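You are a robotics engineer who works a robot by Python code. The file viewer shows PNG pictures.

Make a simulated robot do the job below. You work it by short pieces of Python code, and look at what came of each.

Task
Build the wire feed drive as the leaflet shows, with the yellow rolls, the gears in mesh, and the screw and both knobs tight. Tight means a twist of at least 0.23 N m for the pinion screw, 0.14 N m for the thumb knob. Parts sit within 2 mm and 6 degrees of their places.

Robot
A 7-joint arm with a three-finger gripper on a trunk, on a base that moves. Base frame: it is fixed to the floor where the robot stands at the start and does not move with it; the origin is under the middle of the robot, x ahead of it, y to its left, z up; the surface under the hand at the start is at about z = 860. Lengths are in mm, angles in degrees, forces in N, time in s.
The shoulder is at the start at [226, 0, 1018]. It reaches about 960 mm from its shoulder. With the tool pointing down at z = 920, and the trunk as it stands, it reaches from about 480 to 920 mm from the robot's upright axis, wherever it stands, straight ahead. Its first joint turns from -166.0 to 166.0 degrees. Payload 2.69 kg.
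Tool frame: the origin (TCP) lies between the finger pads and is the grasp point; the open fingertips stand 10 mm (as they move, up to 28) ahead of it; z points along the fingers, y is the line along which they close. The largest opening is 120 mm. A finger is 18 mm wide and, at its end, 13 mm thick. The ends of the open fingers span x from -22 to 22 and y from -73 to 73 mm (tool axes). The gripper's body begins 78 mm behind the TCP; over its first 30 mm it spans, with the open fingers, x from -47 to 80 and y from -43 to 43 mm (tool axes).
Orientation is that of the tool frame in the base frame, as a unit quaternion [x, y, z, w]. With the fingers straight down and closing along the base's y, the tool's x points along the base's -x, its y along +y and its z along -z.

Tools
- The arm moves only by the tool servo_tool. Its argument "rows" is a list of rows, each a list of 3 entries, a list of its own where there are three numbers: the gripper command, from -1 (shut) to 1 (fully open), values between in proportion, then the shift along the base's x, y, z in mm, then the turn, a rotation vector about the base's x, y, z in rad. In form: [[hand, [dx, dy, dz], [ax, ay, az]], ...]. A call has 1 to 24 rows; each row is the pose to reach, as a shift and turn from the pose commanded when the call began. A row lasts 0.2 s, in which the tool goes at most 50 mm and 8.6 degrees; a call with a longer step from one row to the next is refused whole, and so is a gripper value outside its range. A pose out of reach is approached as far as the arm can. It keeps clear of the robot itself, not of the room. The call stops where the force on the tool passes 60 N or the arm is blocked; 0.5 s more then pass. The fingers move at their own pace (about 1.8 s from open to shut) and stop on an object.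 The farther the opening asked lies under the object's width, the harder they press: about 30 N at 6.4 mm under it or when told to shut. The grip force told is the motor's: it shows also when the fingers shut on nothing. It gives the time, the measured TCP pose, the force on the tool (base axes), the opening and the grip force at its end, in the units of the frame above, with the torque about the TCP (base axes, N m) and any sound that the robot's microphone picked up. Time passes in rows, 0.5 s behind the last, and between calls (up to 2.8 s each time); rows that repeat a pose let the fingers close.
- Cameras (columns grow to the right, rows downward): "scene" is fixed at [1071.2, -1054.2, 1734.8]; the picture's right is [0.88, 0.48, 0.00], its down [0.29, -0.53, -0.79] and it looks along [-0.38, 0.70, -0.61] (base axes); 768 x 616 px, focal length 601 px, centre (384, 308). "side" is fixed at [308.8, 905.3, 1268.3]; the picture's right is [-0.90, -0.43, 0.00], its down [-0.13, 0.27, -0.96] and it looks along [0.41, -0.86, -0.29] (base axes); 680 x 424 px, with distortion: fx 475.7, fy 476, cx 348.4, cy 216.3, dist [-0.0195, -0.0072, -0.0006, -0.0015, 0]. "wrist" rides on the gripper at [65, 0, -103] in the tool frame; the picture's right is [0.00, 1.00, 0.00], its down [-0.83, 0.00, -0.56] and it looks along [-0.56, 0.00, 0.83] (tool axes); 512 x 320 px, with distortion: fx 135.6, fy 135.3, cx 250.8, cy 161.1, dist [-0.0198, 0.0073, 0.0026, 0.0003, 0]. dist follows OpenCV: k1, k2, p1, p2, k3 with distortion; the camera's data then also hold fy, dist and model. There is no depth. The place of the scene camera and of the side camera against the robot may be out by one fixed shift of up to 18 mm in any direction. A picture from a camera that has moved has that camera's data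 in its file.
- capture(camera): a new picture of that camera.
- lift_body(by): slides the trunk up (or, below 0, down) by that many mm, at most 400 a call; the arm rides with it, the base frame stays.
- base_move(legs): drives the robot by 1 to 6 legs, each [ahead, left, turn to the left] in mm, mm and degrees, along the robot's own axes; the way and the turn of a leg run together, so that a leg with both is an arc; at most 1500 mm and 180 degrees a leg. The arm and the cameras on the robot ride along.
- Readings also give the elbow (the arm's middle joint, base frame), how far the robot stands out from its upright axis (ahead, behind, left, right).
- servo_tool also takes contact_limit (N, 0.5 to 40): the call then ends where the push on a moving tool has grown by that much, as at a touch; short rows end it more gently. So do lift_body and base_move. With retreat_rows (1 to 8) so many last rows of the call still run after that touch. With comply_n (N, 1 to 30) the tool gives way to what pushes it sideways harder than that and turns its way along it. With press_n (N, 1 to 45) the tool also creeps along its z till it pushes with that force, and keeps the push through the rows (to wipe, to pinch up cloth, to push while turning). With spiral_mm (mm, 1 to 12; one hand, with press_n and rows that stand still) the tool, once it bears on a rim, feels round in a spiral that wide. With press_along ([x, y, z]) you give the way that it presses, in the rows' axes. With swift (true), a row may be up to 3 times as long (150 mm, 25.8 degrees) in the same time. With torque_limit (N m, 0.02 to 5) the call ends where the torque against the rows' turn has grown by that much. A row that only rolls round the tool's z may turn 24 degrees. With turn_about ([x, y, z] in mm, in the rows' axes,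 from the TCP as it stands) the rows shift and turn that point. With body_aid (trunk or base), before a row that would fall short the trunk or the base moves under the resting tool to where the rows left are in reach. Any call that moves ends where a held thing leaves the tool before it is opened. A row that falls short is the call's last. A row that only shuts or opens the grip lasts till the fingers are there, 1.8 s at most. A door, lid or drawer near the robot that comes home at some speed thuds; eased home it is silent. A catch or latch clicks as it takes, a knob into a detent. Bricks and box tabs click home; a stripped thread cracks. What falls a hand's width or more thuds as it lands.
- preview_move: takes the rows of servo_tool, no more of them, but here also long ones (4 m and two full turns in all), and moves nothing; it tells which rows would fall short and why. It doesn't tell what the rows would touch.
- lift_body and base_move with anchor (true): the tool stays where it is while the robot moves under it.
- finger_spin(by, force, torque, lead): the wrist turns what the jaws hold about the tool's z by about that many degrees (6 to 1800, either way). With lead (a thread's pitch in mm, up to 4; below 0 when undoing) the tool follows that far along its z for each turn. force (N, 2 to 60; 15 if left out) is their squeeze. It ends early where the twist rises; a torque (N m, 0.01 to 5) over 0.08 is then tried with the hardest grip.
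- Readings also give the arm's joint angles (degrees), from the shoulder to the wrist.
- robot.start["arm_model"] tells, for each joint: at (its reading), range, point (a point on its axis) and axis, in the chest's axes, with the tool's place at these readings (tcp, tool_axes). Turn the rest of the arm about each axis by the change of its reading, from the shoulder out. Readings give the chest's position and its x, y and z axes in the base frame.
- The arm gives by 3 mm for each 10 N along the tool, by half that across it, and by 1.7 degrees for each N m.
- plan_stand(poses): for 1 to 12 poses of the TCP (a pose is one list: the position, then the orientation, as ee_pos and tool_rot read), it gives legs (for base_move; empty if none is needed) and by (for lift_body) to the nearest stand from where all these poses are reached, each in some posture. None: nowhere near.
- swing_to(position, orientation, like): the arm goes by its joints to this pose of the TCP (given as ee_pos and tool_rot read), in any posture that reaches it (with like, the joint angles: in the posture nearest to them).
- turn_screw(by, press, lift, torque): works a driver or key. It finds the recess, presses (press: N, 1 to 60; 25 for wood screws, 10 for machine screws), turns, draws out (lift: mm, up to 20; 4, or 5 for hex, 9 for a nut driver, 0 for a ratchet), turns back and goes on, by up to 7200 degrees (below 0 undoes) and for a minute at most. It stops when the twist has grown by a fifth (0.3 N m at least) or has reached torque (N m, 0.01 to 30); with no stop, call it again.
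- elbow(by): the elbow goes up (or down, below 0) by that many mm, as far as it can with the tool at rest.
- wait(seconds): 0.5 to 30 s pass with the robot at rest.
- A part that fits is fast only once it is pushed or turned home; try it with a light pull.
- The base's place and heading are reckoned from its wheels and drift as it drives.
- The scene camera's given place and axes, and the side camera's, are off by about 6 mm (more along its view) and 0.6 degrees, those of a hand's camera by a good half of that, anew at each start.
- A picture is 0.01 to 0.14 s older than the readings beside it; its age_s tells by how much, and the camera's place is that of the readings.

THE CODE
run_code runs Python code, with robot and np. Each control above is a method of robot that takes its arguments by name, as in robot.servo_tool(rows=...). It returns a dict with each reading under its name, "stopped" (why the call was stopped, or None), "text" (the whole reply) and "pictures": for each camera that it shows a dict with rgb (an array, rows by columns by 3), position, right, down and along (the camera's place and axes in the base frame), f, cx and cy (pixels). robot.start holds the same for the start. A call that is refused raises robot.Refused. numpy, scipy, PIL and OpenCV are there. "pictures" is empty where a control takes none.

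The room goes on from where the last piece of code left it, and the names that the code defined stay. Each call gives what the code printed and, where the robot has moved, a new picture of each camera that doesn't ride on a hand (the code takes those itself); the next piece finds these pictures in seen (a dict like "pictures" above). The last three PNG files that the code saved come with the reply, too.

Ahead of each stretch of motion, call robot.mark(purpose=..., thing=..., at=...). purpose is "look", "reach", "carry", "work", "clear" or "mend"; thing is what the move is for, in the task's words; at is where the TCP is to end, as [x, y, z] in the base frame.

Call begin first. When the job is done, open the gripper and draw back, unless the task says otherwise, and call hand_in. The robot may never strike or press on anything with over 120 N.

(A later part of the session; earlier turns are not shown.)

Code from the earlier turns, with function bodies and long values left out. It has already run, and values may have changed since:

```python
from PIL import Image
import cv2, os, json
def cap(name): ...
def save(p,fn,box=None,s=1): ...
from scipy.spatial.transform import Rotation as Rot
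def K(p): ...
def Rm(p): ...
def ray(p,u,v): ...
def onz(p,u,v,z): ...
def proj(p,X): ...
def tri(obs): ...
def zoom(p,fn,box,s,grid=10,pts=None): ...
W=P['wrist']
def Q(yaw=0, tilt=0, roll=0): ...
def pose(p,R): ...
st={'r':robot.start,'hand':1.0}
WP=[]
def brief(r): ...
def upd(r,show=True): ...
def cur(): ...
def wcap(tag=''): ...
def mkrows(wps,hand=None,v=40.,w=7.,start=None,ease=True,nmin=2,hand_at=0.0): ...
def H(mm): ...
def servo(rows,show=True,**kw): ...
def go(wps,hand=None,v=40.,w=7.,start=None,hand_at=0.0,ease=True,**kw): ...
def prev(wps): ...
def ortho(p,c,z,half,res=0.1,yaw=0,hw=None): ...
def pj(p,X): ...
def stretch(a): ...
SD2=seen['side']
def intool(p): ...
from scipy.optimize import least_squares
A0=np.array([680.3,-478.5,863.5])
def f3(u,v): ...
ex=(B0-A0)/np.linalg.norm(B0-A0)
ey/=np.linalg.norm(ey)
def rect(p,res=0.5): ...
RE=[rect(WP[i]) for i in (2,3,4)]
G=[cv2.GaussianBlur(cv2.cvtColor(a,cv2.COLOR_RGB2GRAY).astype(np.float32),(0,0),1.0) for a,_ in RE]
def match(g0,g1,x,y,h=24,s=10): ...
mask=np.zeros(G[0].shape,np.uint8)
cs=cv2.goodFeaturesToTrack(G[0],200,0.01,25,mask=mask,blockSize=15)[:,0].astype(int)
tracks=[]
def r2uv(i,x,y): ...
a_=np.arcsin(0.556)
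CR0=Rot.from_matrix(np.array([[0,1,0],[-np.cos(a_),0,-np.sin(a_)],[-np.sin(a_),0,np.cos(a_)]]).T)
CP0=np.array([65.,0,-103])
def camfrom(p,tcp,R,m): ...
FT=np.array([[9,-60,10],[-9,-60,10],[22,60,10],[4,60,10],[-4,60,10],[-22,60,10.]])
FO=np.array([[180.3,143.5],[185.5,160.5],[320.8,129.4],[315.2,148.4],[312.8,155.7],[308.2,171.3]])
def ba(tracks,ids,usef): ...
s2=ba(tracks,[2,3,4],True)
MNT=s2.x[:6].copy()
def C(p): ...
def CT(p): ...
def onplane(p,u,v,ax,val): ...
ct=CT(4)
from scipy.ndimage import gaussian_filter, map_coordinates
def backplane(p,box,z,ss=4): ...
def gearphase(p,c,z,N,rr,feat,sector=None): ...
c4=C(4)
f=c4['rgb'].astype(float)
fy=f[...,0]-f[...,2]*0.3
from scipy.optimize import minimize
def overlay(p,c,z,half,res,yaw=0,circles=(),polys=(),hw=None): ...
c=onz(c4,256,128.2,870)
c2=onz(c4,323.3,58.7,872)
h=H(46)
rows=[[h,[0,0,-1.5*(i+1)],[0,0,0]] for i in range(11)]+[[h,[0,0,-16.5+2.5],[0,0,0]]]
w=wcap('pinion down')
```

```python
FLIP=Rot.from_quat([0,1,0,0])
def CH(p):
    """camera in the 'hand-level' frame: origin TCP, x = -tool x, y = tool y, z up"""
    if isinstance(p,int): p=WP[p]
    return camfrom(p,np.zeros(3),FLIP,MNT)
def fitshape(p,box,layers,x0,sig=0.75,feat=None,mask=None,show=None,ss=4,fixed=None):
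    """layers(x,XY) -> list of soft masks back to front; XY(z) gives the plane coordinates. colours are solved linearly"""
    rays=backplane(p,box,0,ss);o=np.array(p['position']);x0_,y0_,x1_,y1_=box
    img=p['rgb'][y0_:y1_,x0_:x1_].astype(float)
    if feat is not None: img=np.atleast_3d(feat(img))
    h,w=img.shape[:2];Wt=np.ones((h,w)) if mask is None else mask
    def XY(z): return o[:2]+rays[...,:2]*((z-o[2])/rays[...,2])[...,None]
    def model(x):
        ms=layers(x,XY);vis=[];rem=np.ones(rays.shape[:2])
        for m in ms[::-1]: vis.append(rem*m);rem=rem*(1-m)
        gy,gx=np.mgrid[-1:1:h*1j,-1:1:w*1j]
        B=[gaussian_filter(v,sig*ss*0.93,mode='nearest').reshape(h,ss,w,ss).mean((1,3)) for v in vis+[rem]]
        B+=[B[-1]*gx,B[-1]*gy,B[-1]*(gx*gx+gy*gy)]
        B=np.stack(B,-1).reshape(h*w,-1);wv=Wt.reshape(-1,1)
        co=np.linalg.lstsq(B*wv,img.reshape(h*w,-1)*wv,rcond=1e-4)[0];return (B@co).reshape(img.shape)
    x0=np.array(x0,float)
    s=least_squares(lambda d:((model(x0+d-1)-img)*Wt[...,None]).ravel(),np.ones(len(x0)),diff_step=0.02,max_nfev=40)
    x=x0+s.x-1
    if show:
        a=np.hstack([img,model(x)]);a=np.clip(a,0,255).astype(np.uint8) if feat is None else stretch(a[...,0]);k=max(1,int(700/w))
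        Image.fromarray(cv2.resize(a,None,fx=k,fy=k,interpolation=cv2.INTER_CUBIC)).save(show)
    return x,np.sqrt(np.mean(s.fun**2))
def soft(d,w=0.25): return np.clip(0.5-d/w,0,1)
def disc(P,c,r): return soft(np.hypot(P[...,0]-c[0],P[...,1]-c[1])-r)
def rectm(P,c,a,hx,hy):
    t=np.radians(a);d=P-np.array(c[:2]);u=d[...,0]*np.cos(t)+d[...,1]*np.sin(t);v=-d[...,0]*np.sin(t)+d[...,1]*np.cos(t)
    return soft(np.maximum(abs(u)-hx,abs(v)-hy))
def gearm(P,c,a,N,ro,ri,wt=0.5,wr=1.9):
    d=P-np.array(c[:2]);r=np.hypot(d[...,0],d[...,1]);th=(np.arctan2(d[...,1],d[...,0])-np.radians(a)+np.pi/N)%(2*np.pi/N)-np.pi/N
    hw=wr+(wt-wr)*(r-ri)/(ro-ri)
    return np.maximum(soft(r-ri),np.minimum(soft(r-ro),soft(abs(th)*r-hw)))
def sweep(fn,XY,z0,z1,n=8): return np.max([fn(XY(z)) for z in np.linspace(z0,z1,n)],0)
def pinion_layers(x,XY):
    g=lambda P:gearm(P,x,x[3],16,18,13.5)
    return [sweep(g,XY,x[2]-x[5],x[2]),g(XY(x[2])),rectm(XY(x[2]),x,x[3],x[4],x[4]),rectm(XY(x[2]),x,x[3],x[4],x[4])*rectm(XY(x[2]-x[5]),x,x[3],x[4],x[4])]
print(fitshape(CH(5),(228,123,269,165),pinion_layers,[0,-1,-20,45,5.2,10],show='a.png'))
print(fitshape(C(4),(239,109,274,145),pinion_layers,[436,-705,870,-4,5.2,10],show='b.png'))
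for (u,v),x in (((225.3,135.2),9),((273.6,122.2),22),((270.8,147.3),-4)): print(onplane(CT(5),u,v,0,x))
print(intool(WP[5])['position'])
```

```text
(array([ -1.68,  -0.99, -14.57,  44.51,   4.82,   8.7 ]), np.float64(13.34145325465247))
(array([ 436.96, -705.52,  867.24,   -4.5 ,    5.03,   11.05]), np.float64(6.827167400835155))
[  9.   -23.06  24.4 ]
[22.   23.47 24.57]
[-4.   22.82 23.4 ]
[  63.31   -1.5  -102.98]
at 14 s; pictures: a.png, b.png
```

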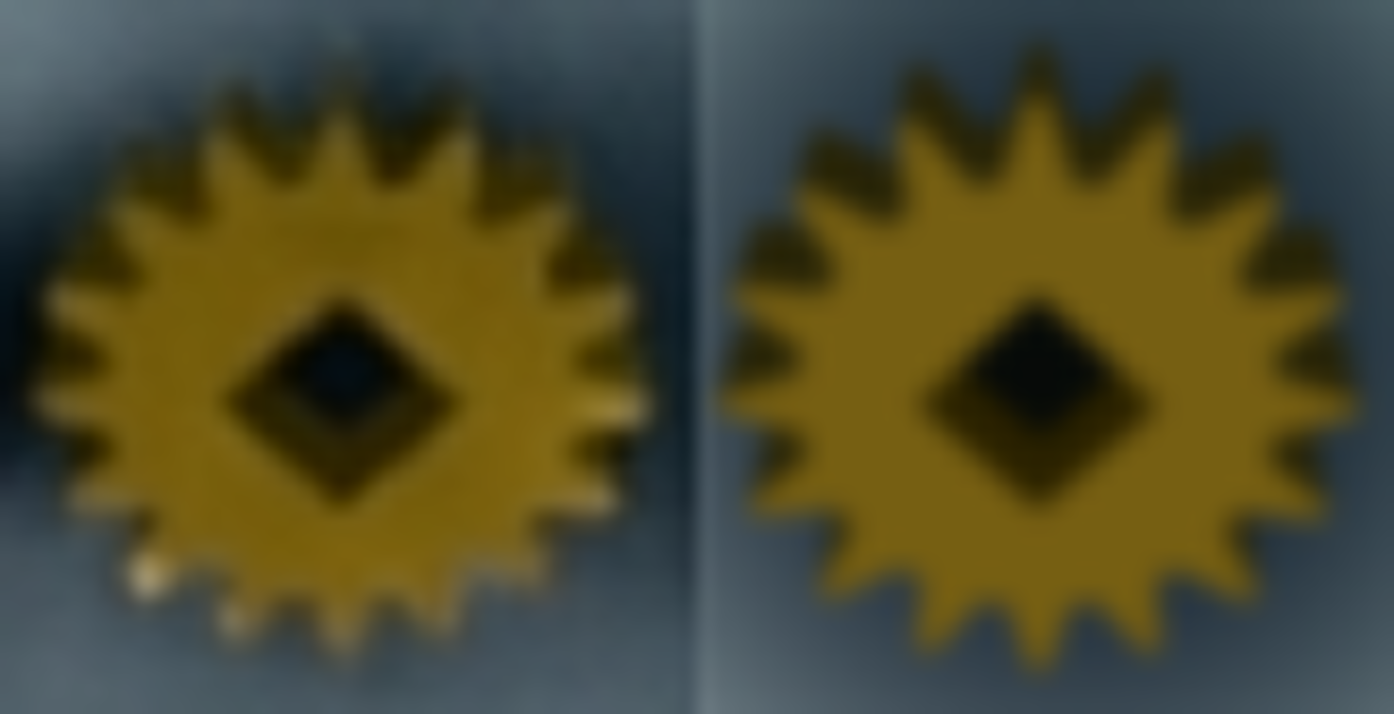

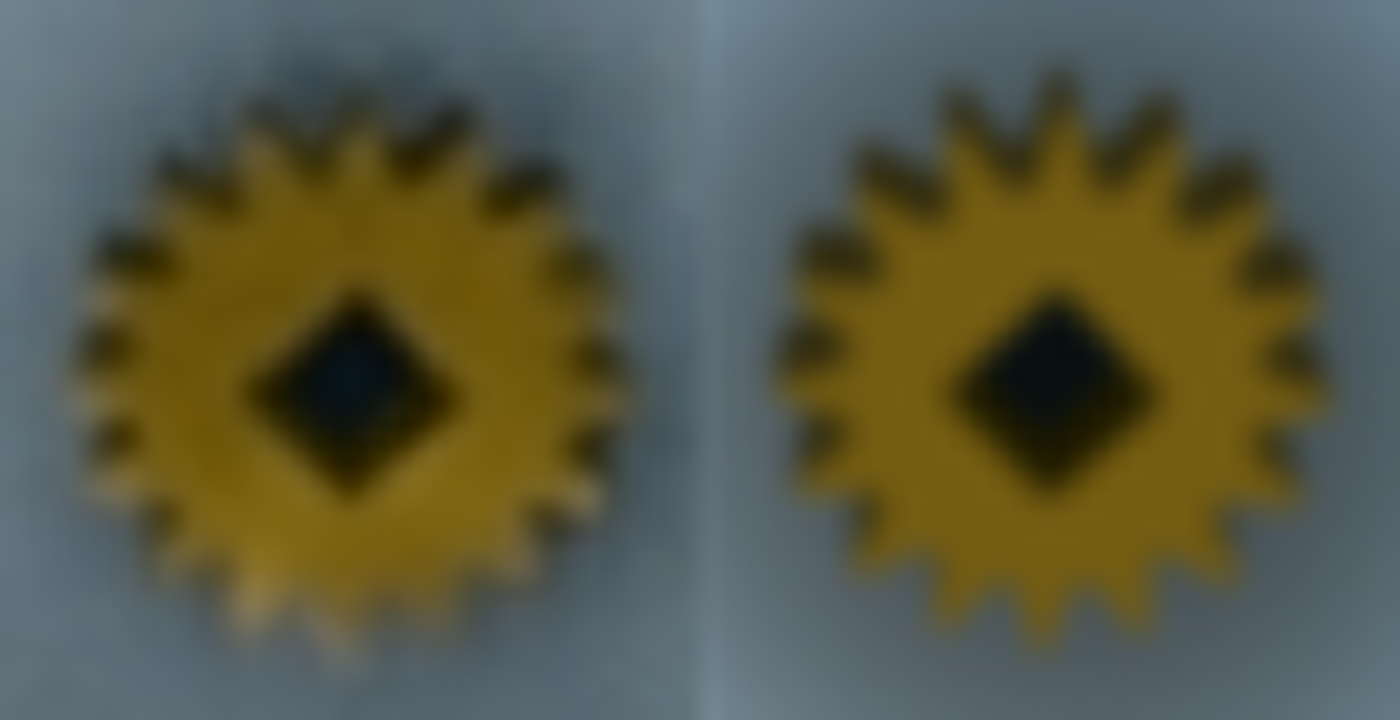

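```python
def grip(mm,n=1):
    h=-1.0 if mm is None else H(mm)
    return servo([[h,[0,0,0],[0,0,0]]]*n)
print(onz(C(0),225.4,182.4,933))
for z in(922,925,928):print(z,onz(C(0),251.8,207.5,z),onz(C(1),1228/3,108/3,z),'|',onz(C(0),187,197,z),onz(C(1),840/3,108/3,z))
robot.mark(purpose='reach',thing='pinion',at=[436.2,-705,890])
r=grip(26)
w=wcap('pinion held');zoom(w,'a.png',(190,100,310,200),8)
assert 30<r['opening']<38
robot.mark(purpose='carry',thing='pinion',at=[700,162,1012])
r=go([([440,-700,935],Q(-49.3)),([620,-430,1010],Q(-5)),([745,-100,1015],Q(42)),([700,162,1012],Q(74.3))],v=47,w=8)
w=wcap('over shaft');save(w,'b.png',s=3)
```

```text
[697.69 165.24 933.  ]
922 [777.8  209.82 922.  ] [762.42 222.43 922.  ] | [745.99  83.9  922.  ] [727.52  99.57 922.  ]
925 [773.86 209.78 925.  ] [762.19 219.77 925.  ] | [742.58  85.96 925.  ] [727.87  98.96 925.  ]
928 [769.91 209.73 928.  ] [761.95 217.1  928.  ] | [739.17  88.03 928.  ] [728.22  98.35 928.  ]
t 15.6 pos [436.4, -703.5, 890.2] rot [0.415, 0.91, 0.0, 0.002] F [0.4, -0.4, 0.2] M [0.01, 0.03, 0.0] open 34.6 gf 29.1 
  J [97.1, 90.1, -70.5, 57.6, 79.4, -106.3, -7.9] elbow [278.1, -394.0, 1029.1] base [170.1, 12.2, -16.0] chest [291.4, -21.5, 1018.0] stopped None
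  >> mean force: [-0.11, -0.14, 0.03] | joints allow a turn about the tool's z of: [180.0, -160.0]
wrist pic 6 pinion held [ 436.4 -703.5  890.2]
t 20.9 pos [698.4, 161.3, 1011.4] rot [-0.603, 0.797, -0.004, 0.0] F [-0.4, 0.0, -0.4] M [-0.03, -0.04, -0.02] open 34.6 gf 29.6 
  J [15.3, 112.9, -66.1, 116.3, 121.1, -99.7, 18.4] elbow [681.3, -192.7, 1169.7] base [170.1, 12.2, -16.0] chest [290.4, -21.6, 1016.7] stopped None
  >> joints allow a turn about the tool's z of: [160.0, -190.0]
wrist pic 7 over shaft [ 698.4  161.3 1011.4]
at 21 s; pictures: scene, side, a.png, b.png
```

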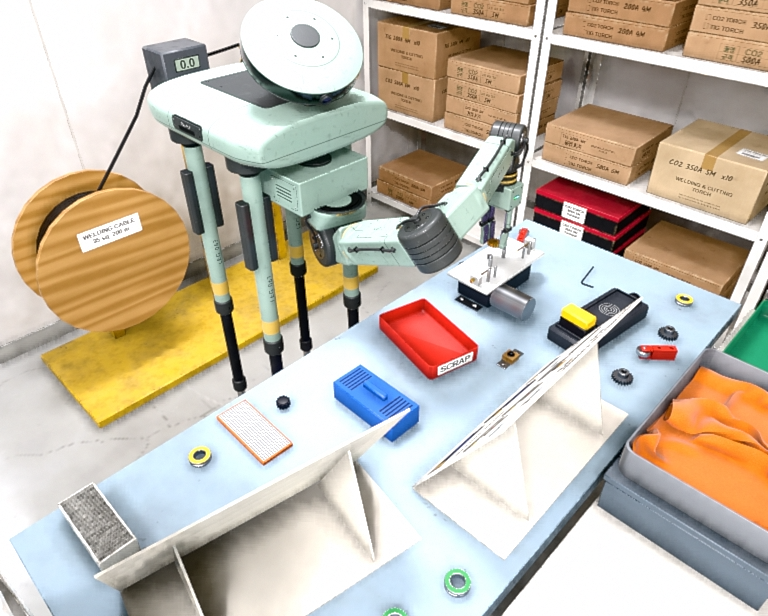

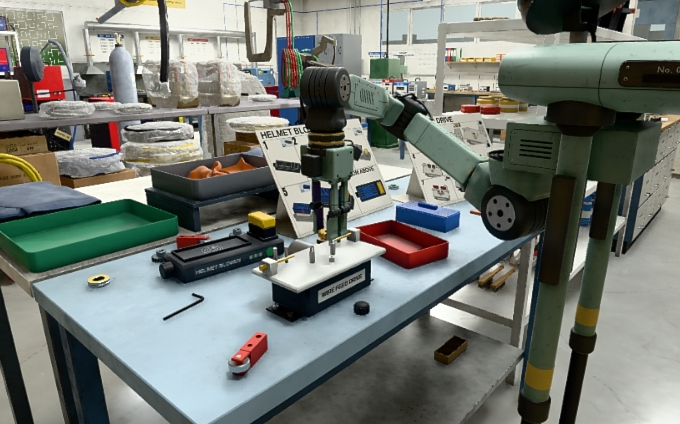

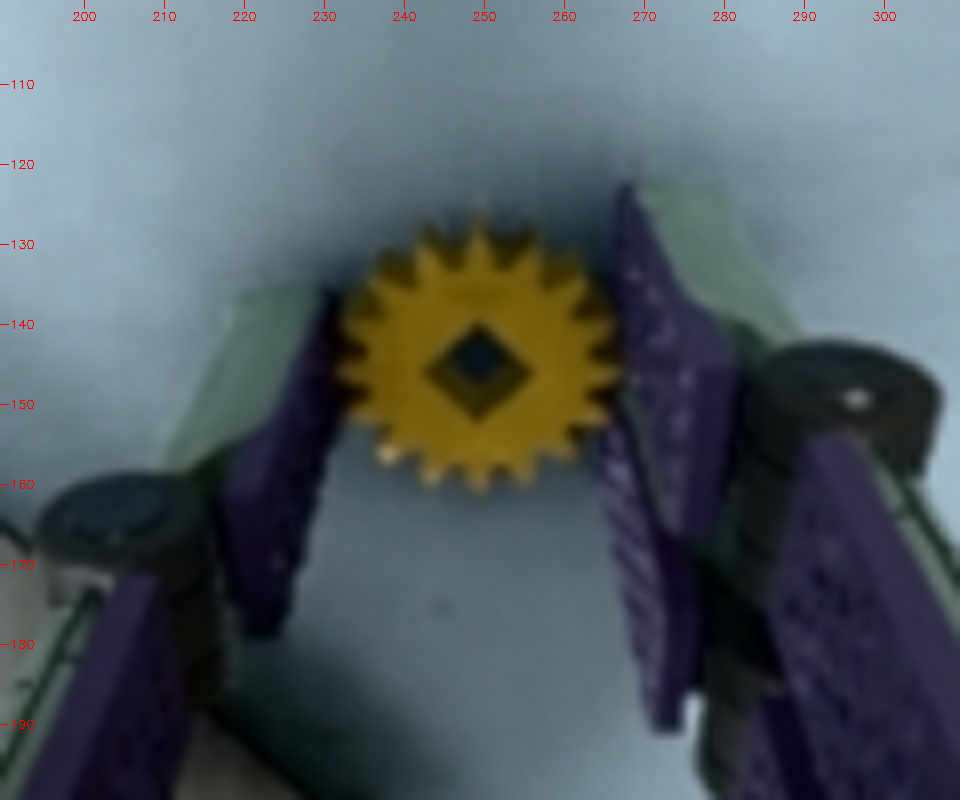

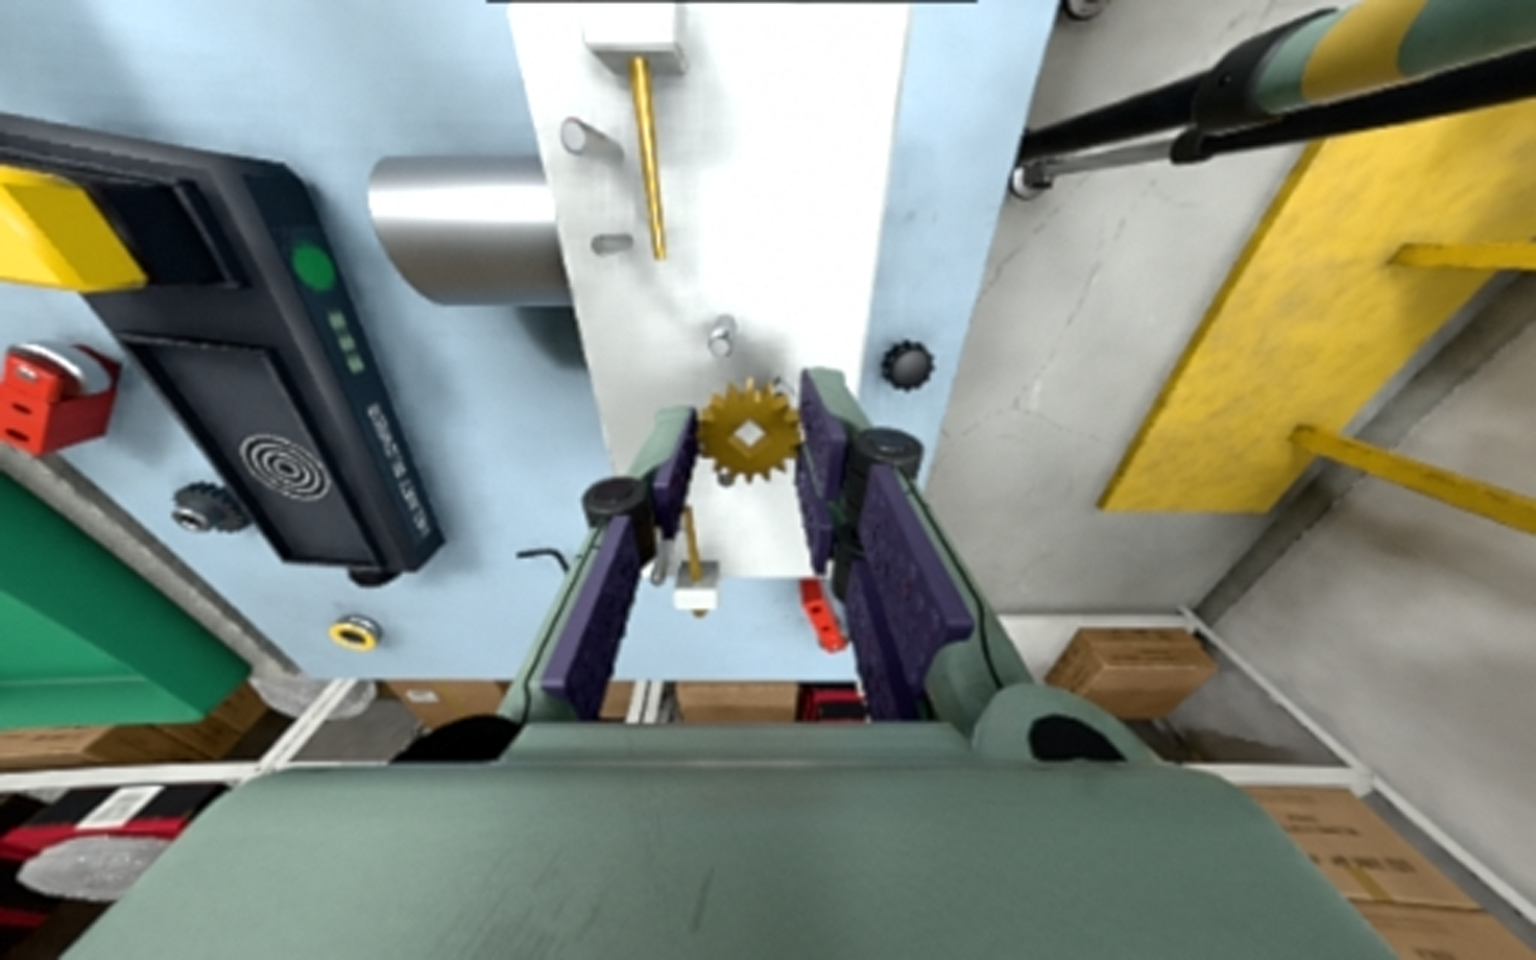

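```python
zoom(WP[7],'a.png',(165,15,310,150),10)
zoom(WP[1],'b.png',(195,0,512,80),6)
zoom(WP[7],'c.png',(200,140,300,215),12)
```

```text
at 21 s; pictures: a.png, b.png, c.png
```

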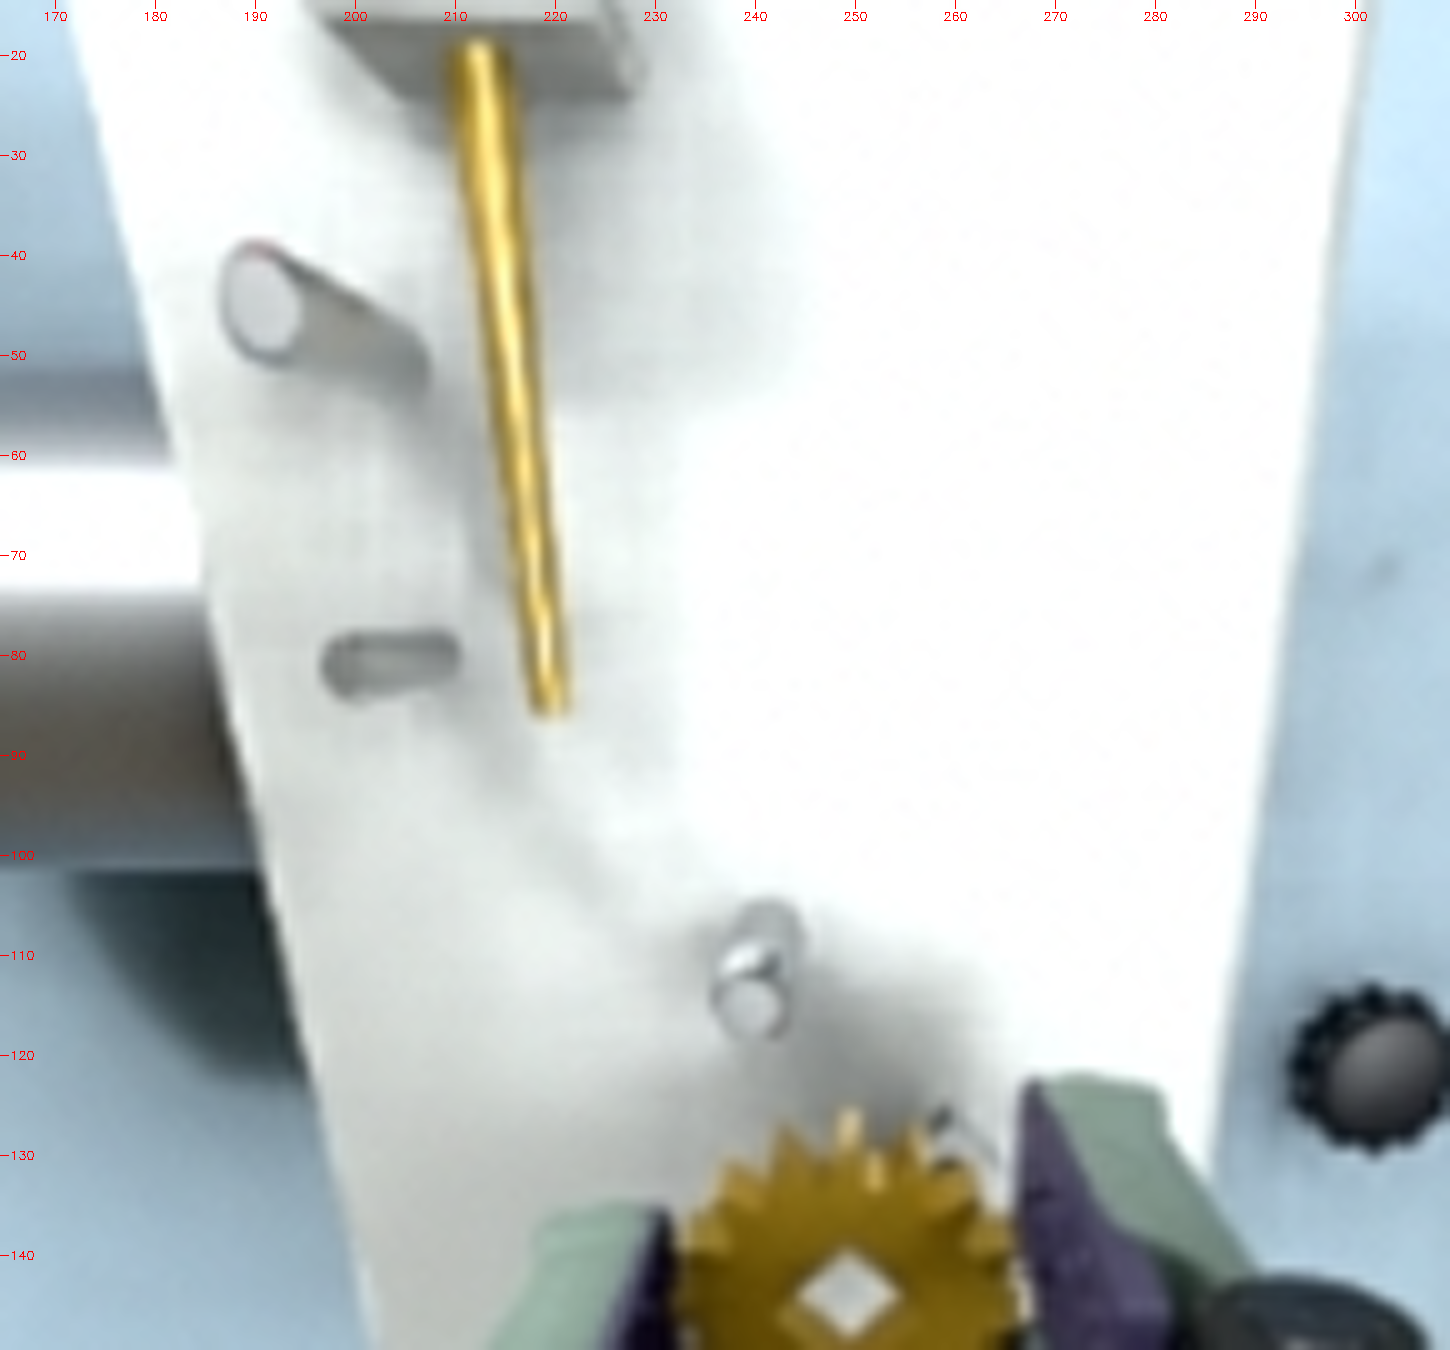

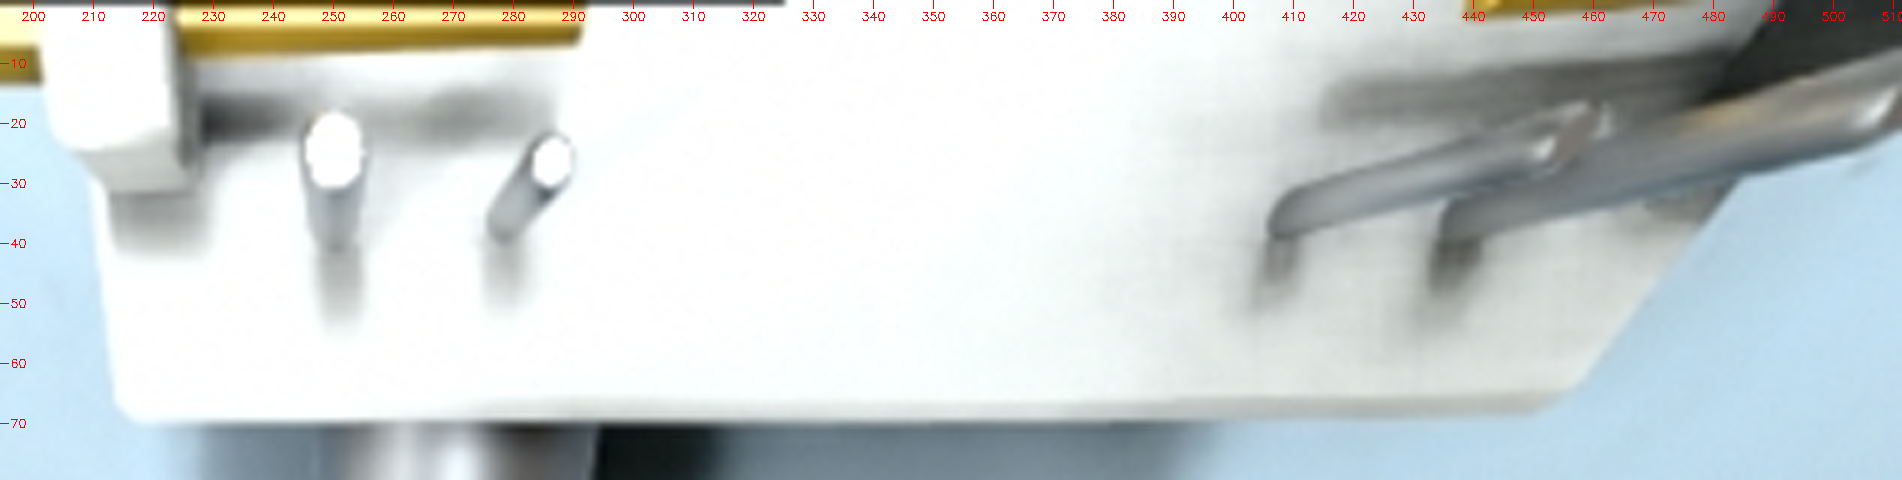

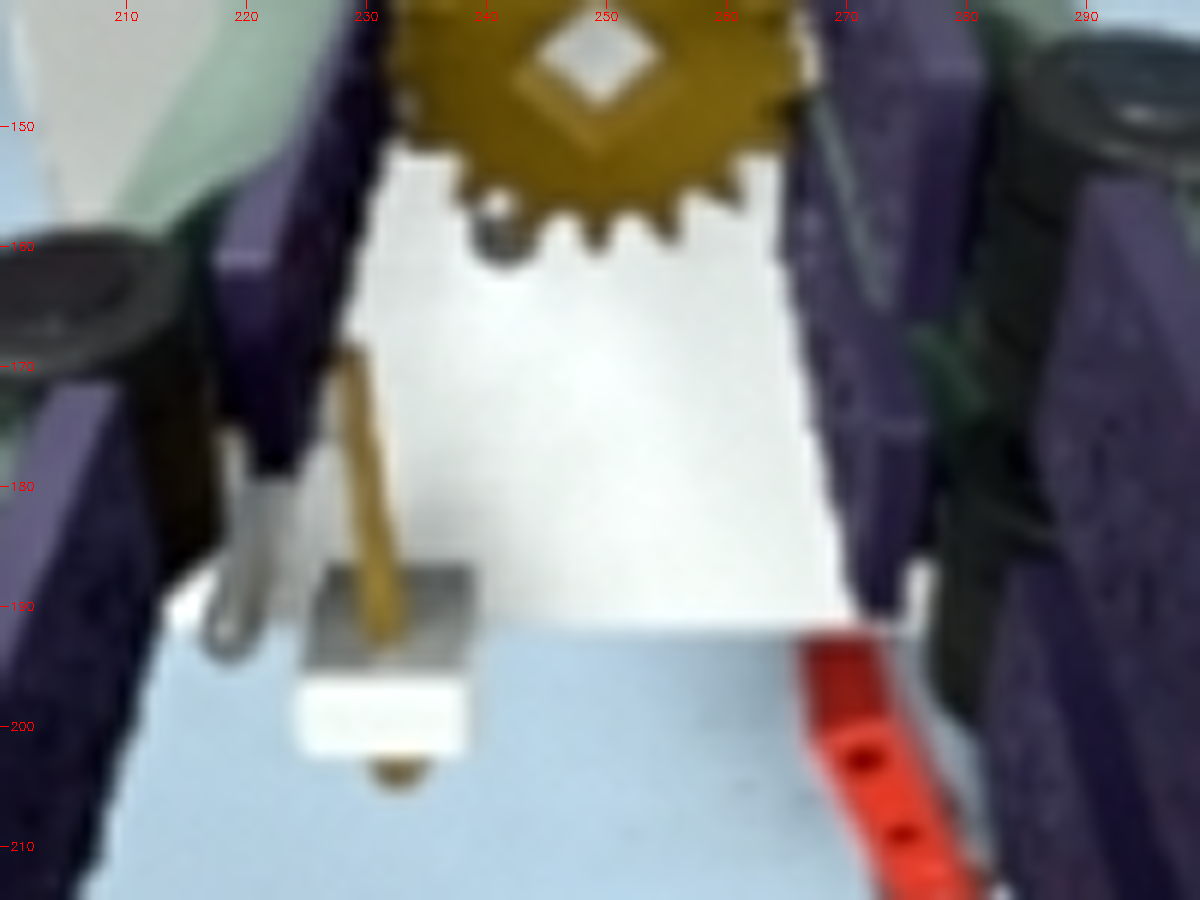

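```python
GN=['hs','aa','ab','ha','pa','b1','h1','b2','h2','ta','tb','th'];g0=np.array([9,25,29,31,65,63,30,90,35,47,55,18.])
def dpts(g):
    hs,aa,ab,ha,pa,b1,h1,b2,h2,ta,tb,th=g;d={'S_t':(0,0,hs)}
    for s,k in(('L',1),('R',-1)):
        d.update({f'ax{s}_t':(aa,k*ab,ha),f'ax{s}_b':(aa,k*ab,0),f'p1{s}_t':(pa,k*b1,h1),f'p1{s}_b':(pa,k*b1,0),f'p2{s}_t':(pa,k*b2,h2),f'p2{s}_b':(pa,k*b2,0),f'tube{s}':(ta,k*tb,th)})
    return d
OBS={0:dict(S_t=(225.45,182.5),axL_t=(238.7,206.3),axR_t=(201.7,200.0),axL_b=(240.0,191.7),axR_b=(207.0,185.3),p1L_t=(251.8,222.5),p2L_t=(265.8,227.0),p1R_t=(180.7,213.3),p2R_t=(161.6,210.7),tubeL=(251.0,209.3),tubeR=(187.5,198.4),p1L_b=(251.8,207.8),p2L_b=(264.7,209.8),p1R_b=(187.2,196.7),p2R_b=(172,193.8)),
1:dict(p2R_t=(250.1,24.5),p1R_t=(286.6,26.0),p1L_t=(458,22),p1R_b=(278.5,35.6),p2R_b=(250.4,35.8),p1L_b=(409.5,34.8),p2L_b=(439.5,34.8)),
7:dict(p2R_t=(190.6,44.8),p1R_t=(199.4,81.3),p1R_b=(208.2,80.1),p2R_b=(204,51),axR_t=(239.7,115.3),axR_b=(241.4,108.3),axL_t=(241.6,159.6),p2L_t=(218.5,192.8),tubeR=(219.4,86.2),tubeL=(228.5,168.7),S_t=(259.3,131.7)),
'side':dict(S_t=(331.2,256.3),axL_t=(311.4,246.5),axL_b=(311.8,261.6),axR_t=(332.3,238.2),axR_b=(332.3,253.5),p1L_t=(285.6,247.3),p1L_b=(285.9,261.6),p2L_t=(274.4,247.2),p1R_t=(329.4,231),p2R_t=(338.3,224.6),p2R_b=(338.2,241.2),tubeL=(293.8,255.4))}
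def dw(T,X): return Rot.from_euler('z',T[3],degrees=True).apply(np.array(X,float))+T[:3]
def pert(p,d):
    q=dict(p);R=Rot.from_rotvec(np.radians(d[3:]));piv=p.get('tcp',p['position'])
    q['position']=piv+R.apply(p['position']-piv)+d[:3]
    for k in('right','down','along'):q[k]=R.apply(p[k])
    return q
def fitdrive(OBS,T0,verbose=True):
    ids=list(OBS)
    def res(x,show=False):
        T=x[:4];g=x[4:16];d=x[16:].reshape(-1,6);M=dpts(g);out=[(g-g0)/20]
        for k,i in enumerate(ids):
            sg={0:[20,20,.7,.1,.1,1.5],'side':[25,25,10,.6,.6,1.5]}.get(i,[1,1,.6,.12,.12,.15])
            c=pert(SD2 if i=='side' else C(i),d[k]);e=pj(c,dw(T,[M[n] for n in OBS[i]]))-np.array(list(OBS[i].values()))
            out+=[d[k]/sg,e.ravel()/0.3]
            if show: print(i,d[k],'rms',np.sqrt((e**2).mean()).round(2),{n:e[j].round(1).tolist() for j,n in enumerate(OBS[i]) if abs(e[j]).max()>.45})
        return np.concatenate(out)
    s=least_squares(res,np.r_[T0,g0,np.zeros(6*len(ids))],loss='soft_l1');res(s.x,verbose)
    print('T',s.x[:4],dict(zip(GN,s.x[4:16].round(2).tolist())));return s.x[:4],s.x[4:16],dict(zip(ids,s.x[16:].reshape(-1,6)))
TD,GD,DD=fitdrive(OBS,[684,175,924,-15.7])
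print(fitshape(CH(7),(234,123,265,162),lambda x,XY:pinion_layers([x[0],x[1],-17,x[2],x[3],10],XY),[0,0,45,5],show='a.png'))
print(fitshape(CH(6),(234,123,265,162),lambda x,XY:pinion_layers([x[0],x[1],-17,x[2],x[3],10],XY),[0,0,45,5],show='b.png'))
```

```text
0 [-0.39  2.16  0.19  0.06 -0.01 -0.35] rms 0.38 {'p1L_t': [0.0, 0.6], 'p2L_t': [0.5, 0.3], 'p1R_t': [-0.7, -1.5], 'p2R_b': [0.5, -0.0]}
1 [-0.09  0.16 -0.23  0.03  0.   -0.01] rms 0.3 {'p2L_b': [0.4, -0.9]}
7 [ 0.1  -0.17  0.05 -0.   -0.01  0.01] rms 0.22 {'p2L_t': [0.0, 0.5]}
side [-3.15 -0.99  9.81  0.06  0.   -0.22] rms 0.44 {'p1L_t': [-0.2, -1.5], 'p2L_t': [0.1, 0.5], 'p1R_t': [0.1, -1.1], 'p2R_t': [-0.2, 0.6]}
T [687.39 169.25 935.26 -15.64] {'hs': 8.26, 'aa': 22.83, 'ab': 28.24, 'ha': 30.85, 'pa': 59.35, 'b1': 59.57, 'h1': 31.79, 'b2': 85.57, 'h2': 35.49, 'ta': 44.16, 'tb': 54.17, 'th': 15.69}
(array([-0.83,  0.54, 45.  ,  5.23]), np.float64(21.639053511802665))
(array([-0.58,  0.68, 44.55,  4.88]), np.float64(9.668312844849956))
at 21 s; pictures: a.png, b.png
```

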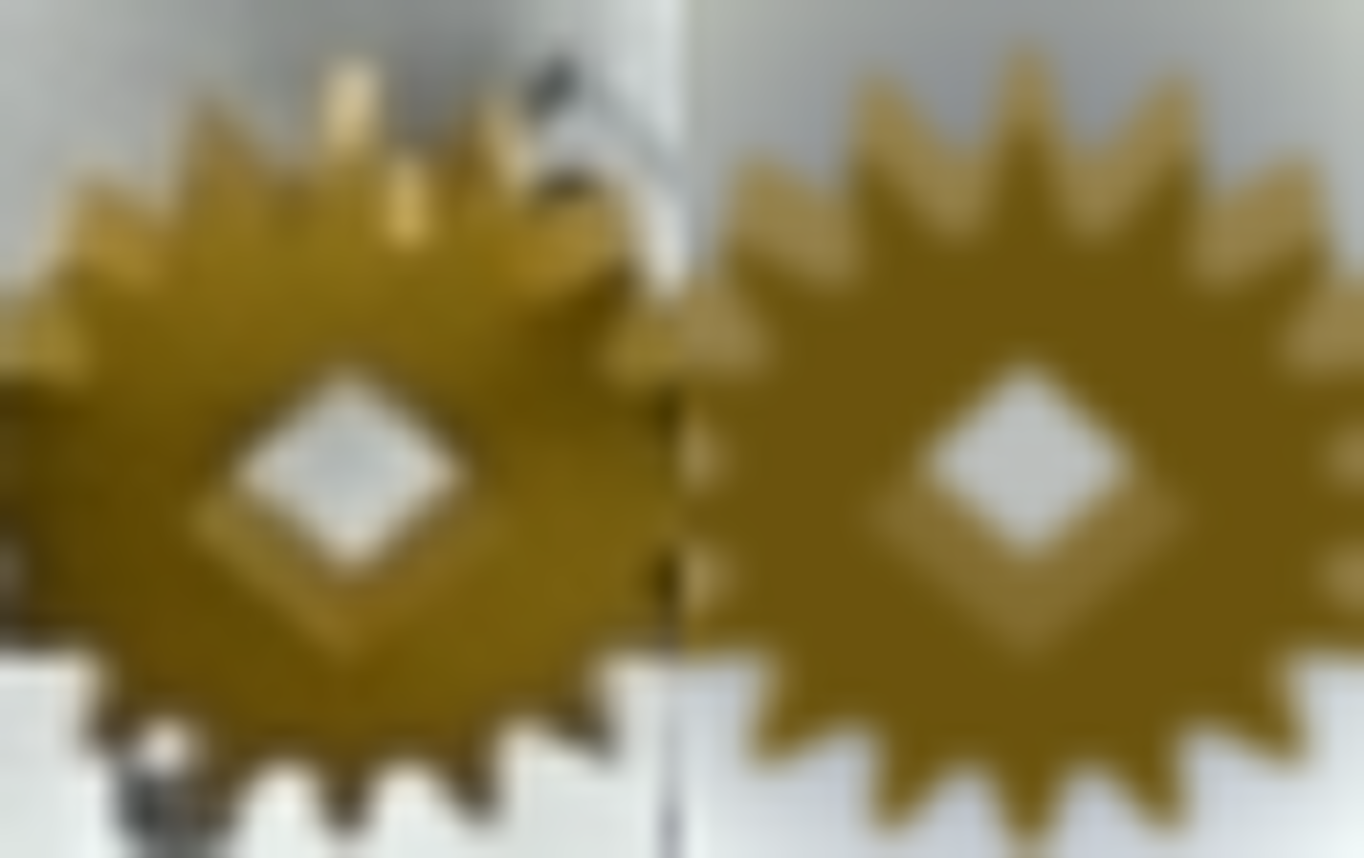

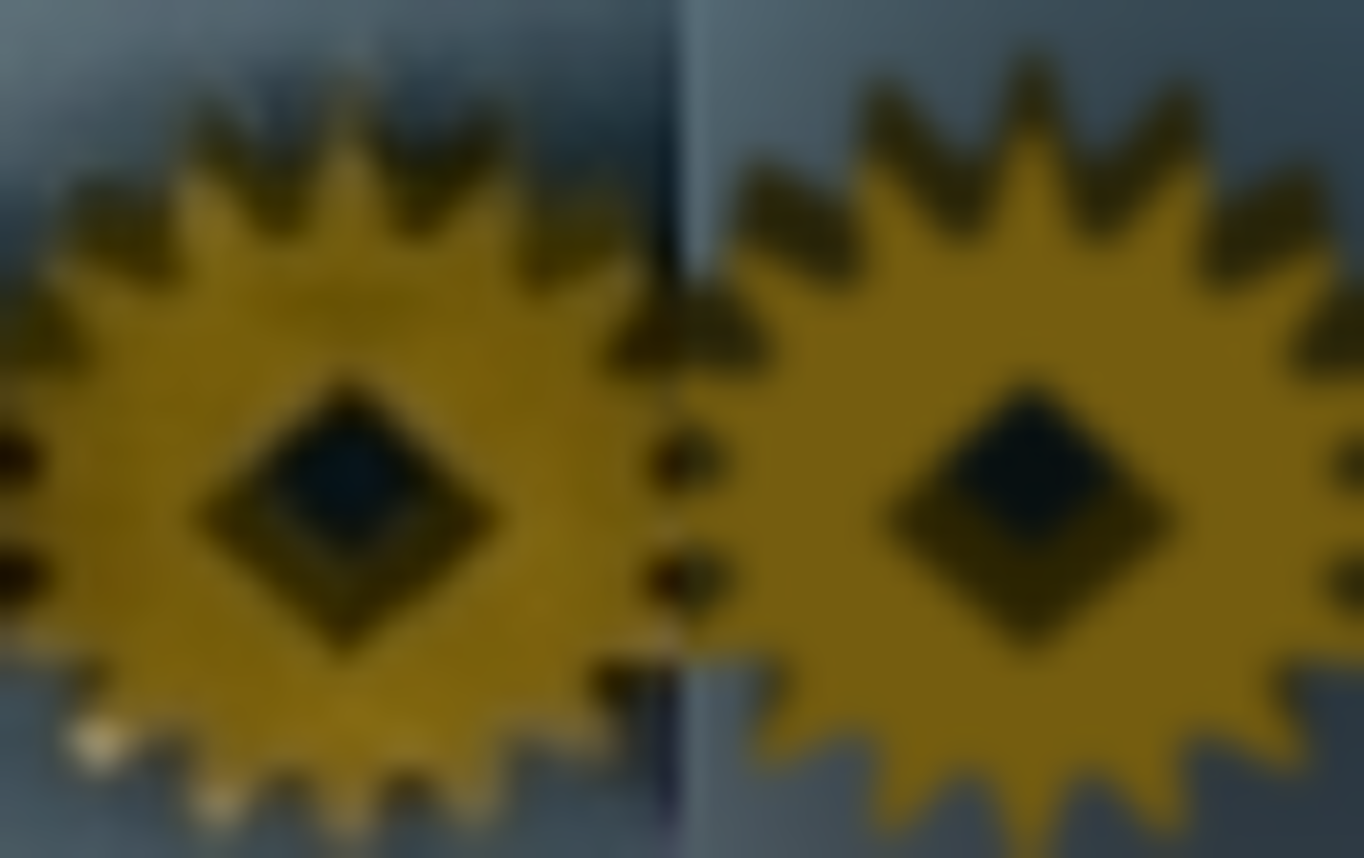

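```python
def shaft_layers(x,XY,z0=None,z1=None):
    z0=TD[2];z1=TD[2]+GD[0];a=np.radians(x[2]);out=[]
    for k in range(4):
        n=np.array([np.cos(a+k*np.pi/2),np.sin(a+k*np.pi/2)])
        if n@(camxy-x[:2])>0: out.append(sweep(lambda P:rectm(P,x[:2]+n*(x[3]-.3),x[2]+90*k,.3,x[3]),XY,z0,z1,20))
    return out+[rectm(XY(z1),x,x[2],x[3],x[3]),disc(XY(z1),x,x[4])]
for im in (WP[0]['rgb'],W['rgb']):
    c=pert(C(0),DD[0]);c['rgb']=im;camxy=c['position'][:2]
    mk=np.ones((15,14));mk[:7,12:]=0;mk[:3,10:]=0
    print(fitshape(c,(218,174,232,189),shaft_layers,[687.4,169.3,29,4.6,2.4],show='b.png',mask=mk,ss=6))
def rz(a,v):
    t=np.radians(a);return np.array([v[0]*np.cos(t)-v[1]*np.sin(t),v[0]*np.sin(t)+v[1]*np.cos(t)])
yaw=74.5;tg=TD[:2]-rz(yaw,[-.7,.6]);print(tg)
robot.mark(purpose='carry',thing='pinion',at=[*tg,975])
r=go([([*(tg*.85+cur()[0][:2]*.15),995],Q(yaw)),([*tg,975],Q(yaw))],v=14,start=cur())
w=wcap('pinion 4 over');zoom(w,'a.png',(150,0,320,235),6)
M=dpts(GD)
for n in M: print(n,pj(C(w),dw(TD,M[n])))
```

```text
(array([687.68, 169.81,  30.35,   5.46,   2.63]), np.float64(5.629187253082292))
(array([687.65, 169.81,  30.5 ,   5.46,   2.55]), np.float64(5.376949053427801))
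[688.15 169.76]
t 22.1 pos [691.8, 168.3, 975.7] rot [-0.603, 0.797, 0.001, 0.0] F [0.2, 0.7, 0.1] M [0.03, -0.01, 0.01] open 34.6 gf 28.9 
  J [14.3, 110.4, -69.4, 120.0, 118.1, -96.2, 20.9] elbow [691.5, -190.0, 1156.0] base [170.1, 12.2, -16.0] chest [290.4, -21.7, 1016.7] stopped None
  >> joints allow a turn about the tool's z of: [160.0, -200.0]
wrist pic 8 pinion 4 over [691.8 168.3 975.7]
S_t [252.95 139.86]
axL_t [231.3 173.8]
axL_b [234.19 157.96]
p1L_t [202.26 195.19]
p1L_b [209.06 177.38]
p2L_t [205.58 211.69]
p2L_b [212.11 190.83]
tubeL [217.3 182.3]
axR_t [225.75 120.17]
axR_b [230.37 110.9 ]
p1R_t [168.06  76.05]
p1R_b [186.27  74.93]
p2R_t [148.91  21.8 ]
p2R_b [177.61  35.98]
tubeR [199.03  82.97]
at 22 s; pictures: scene, side, b.png, a.png
```

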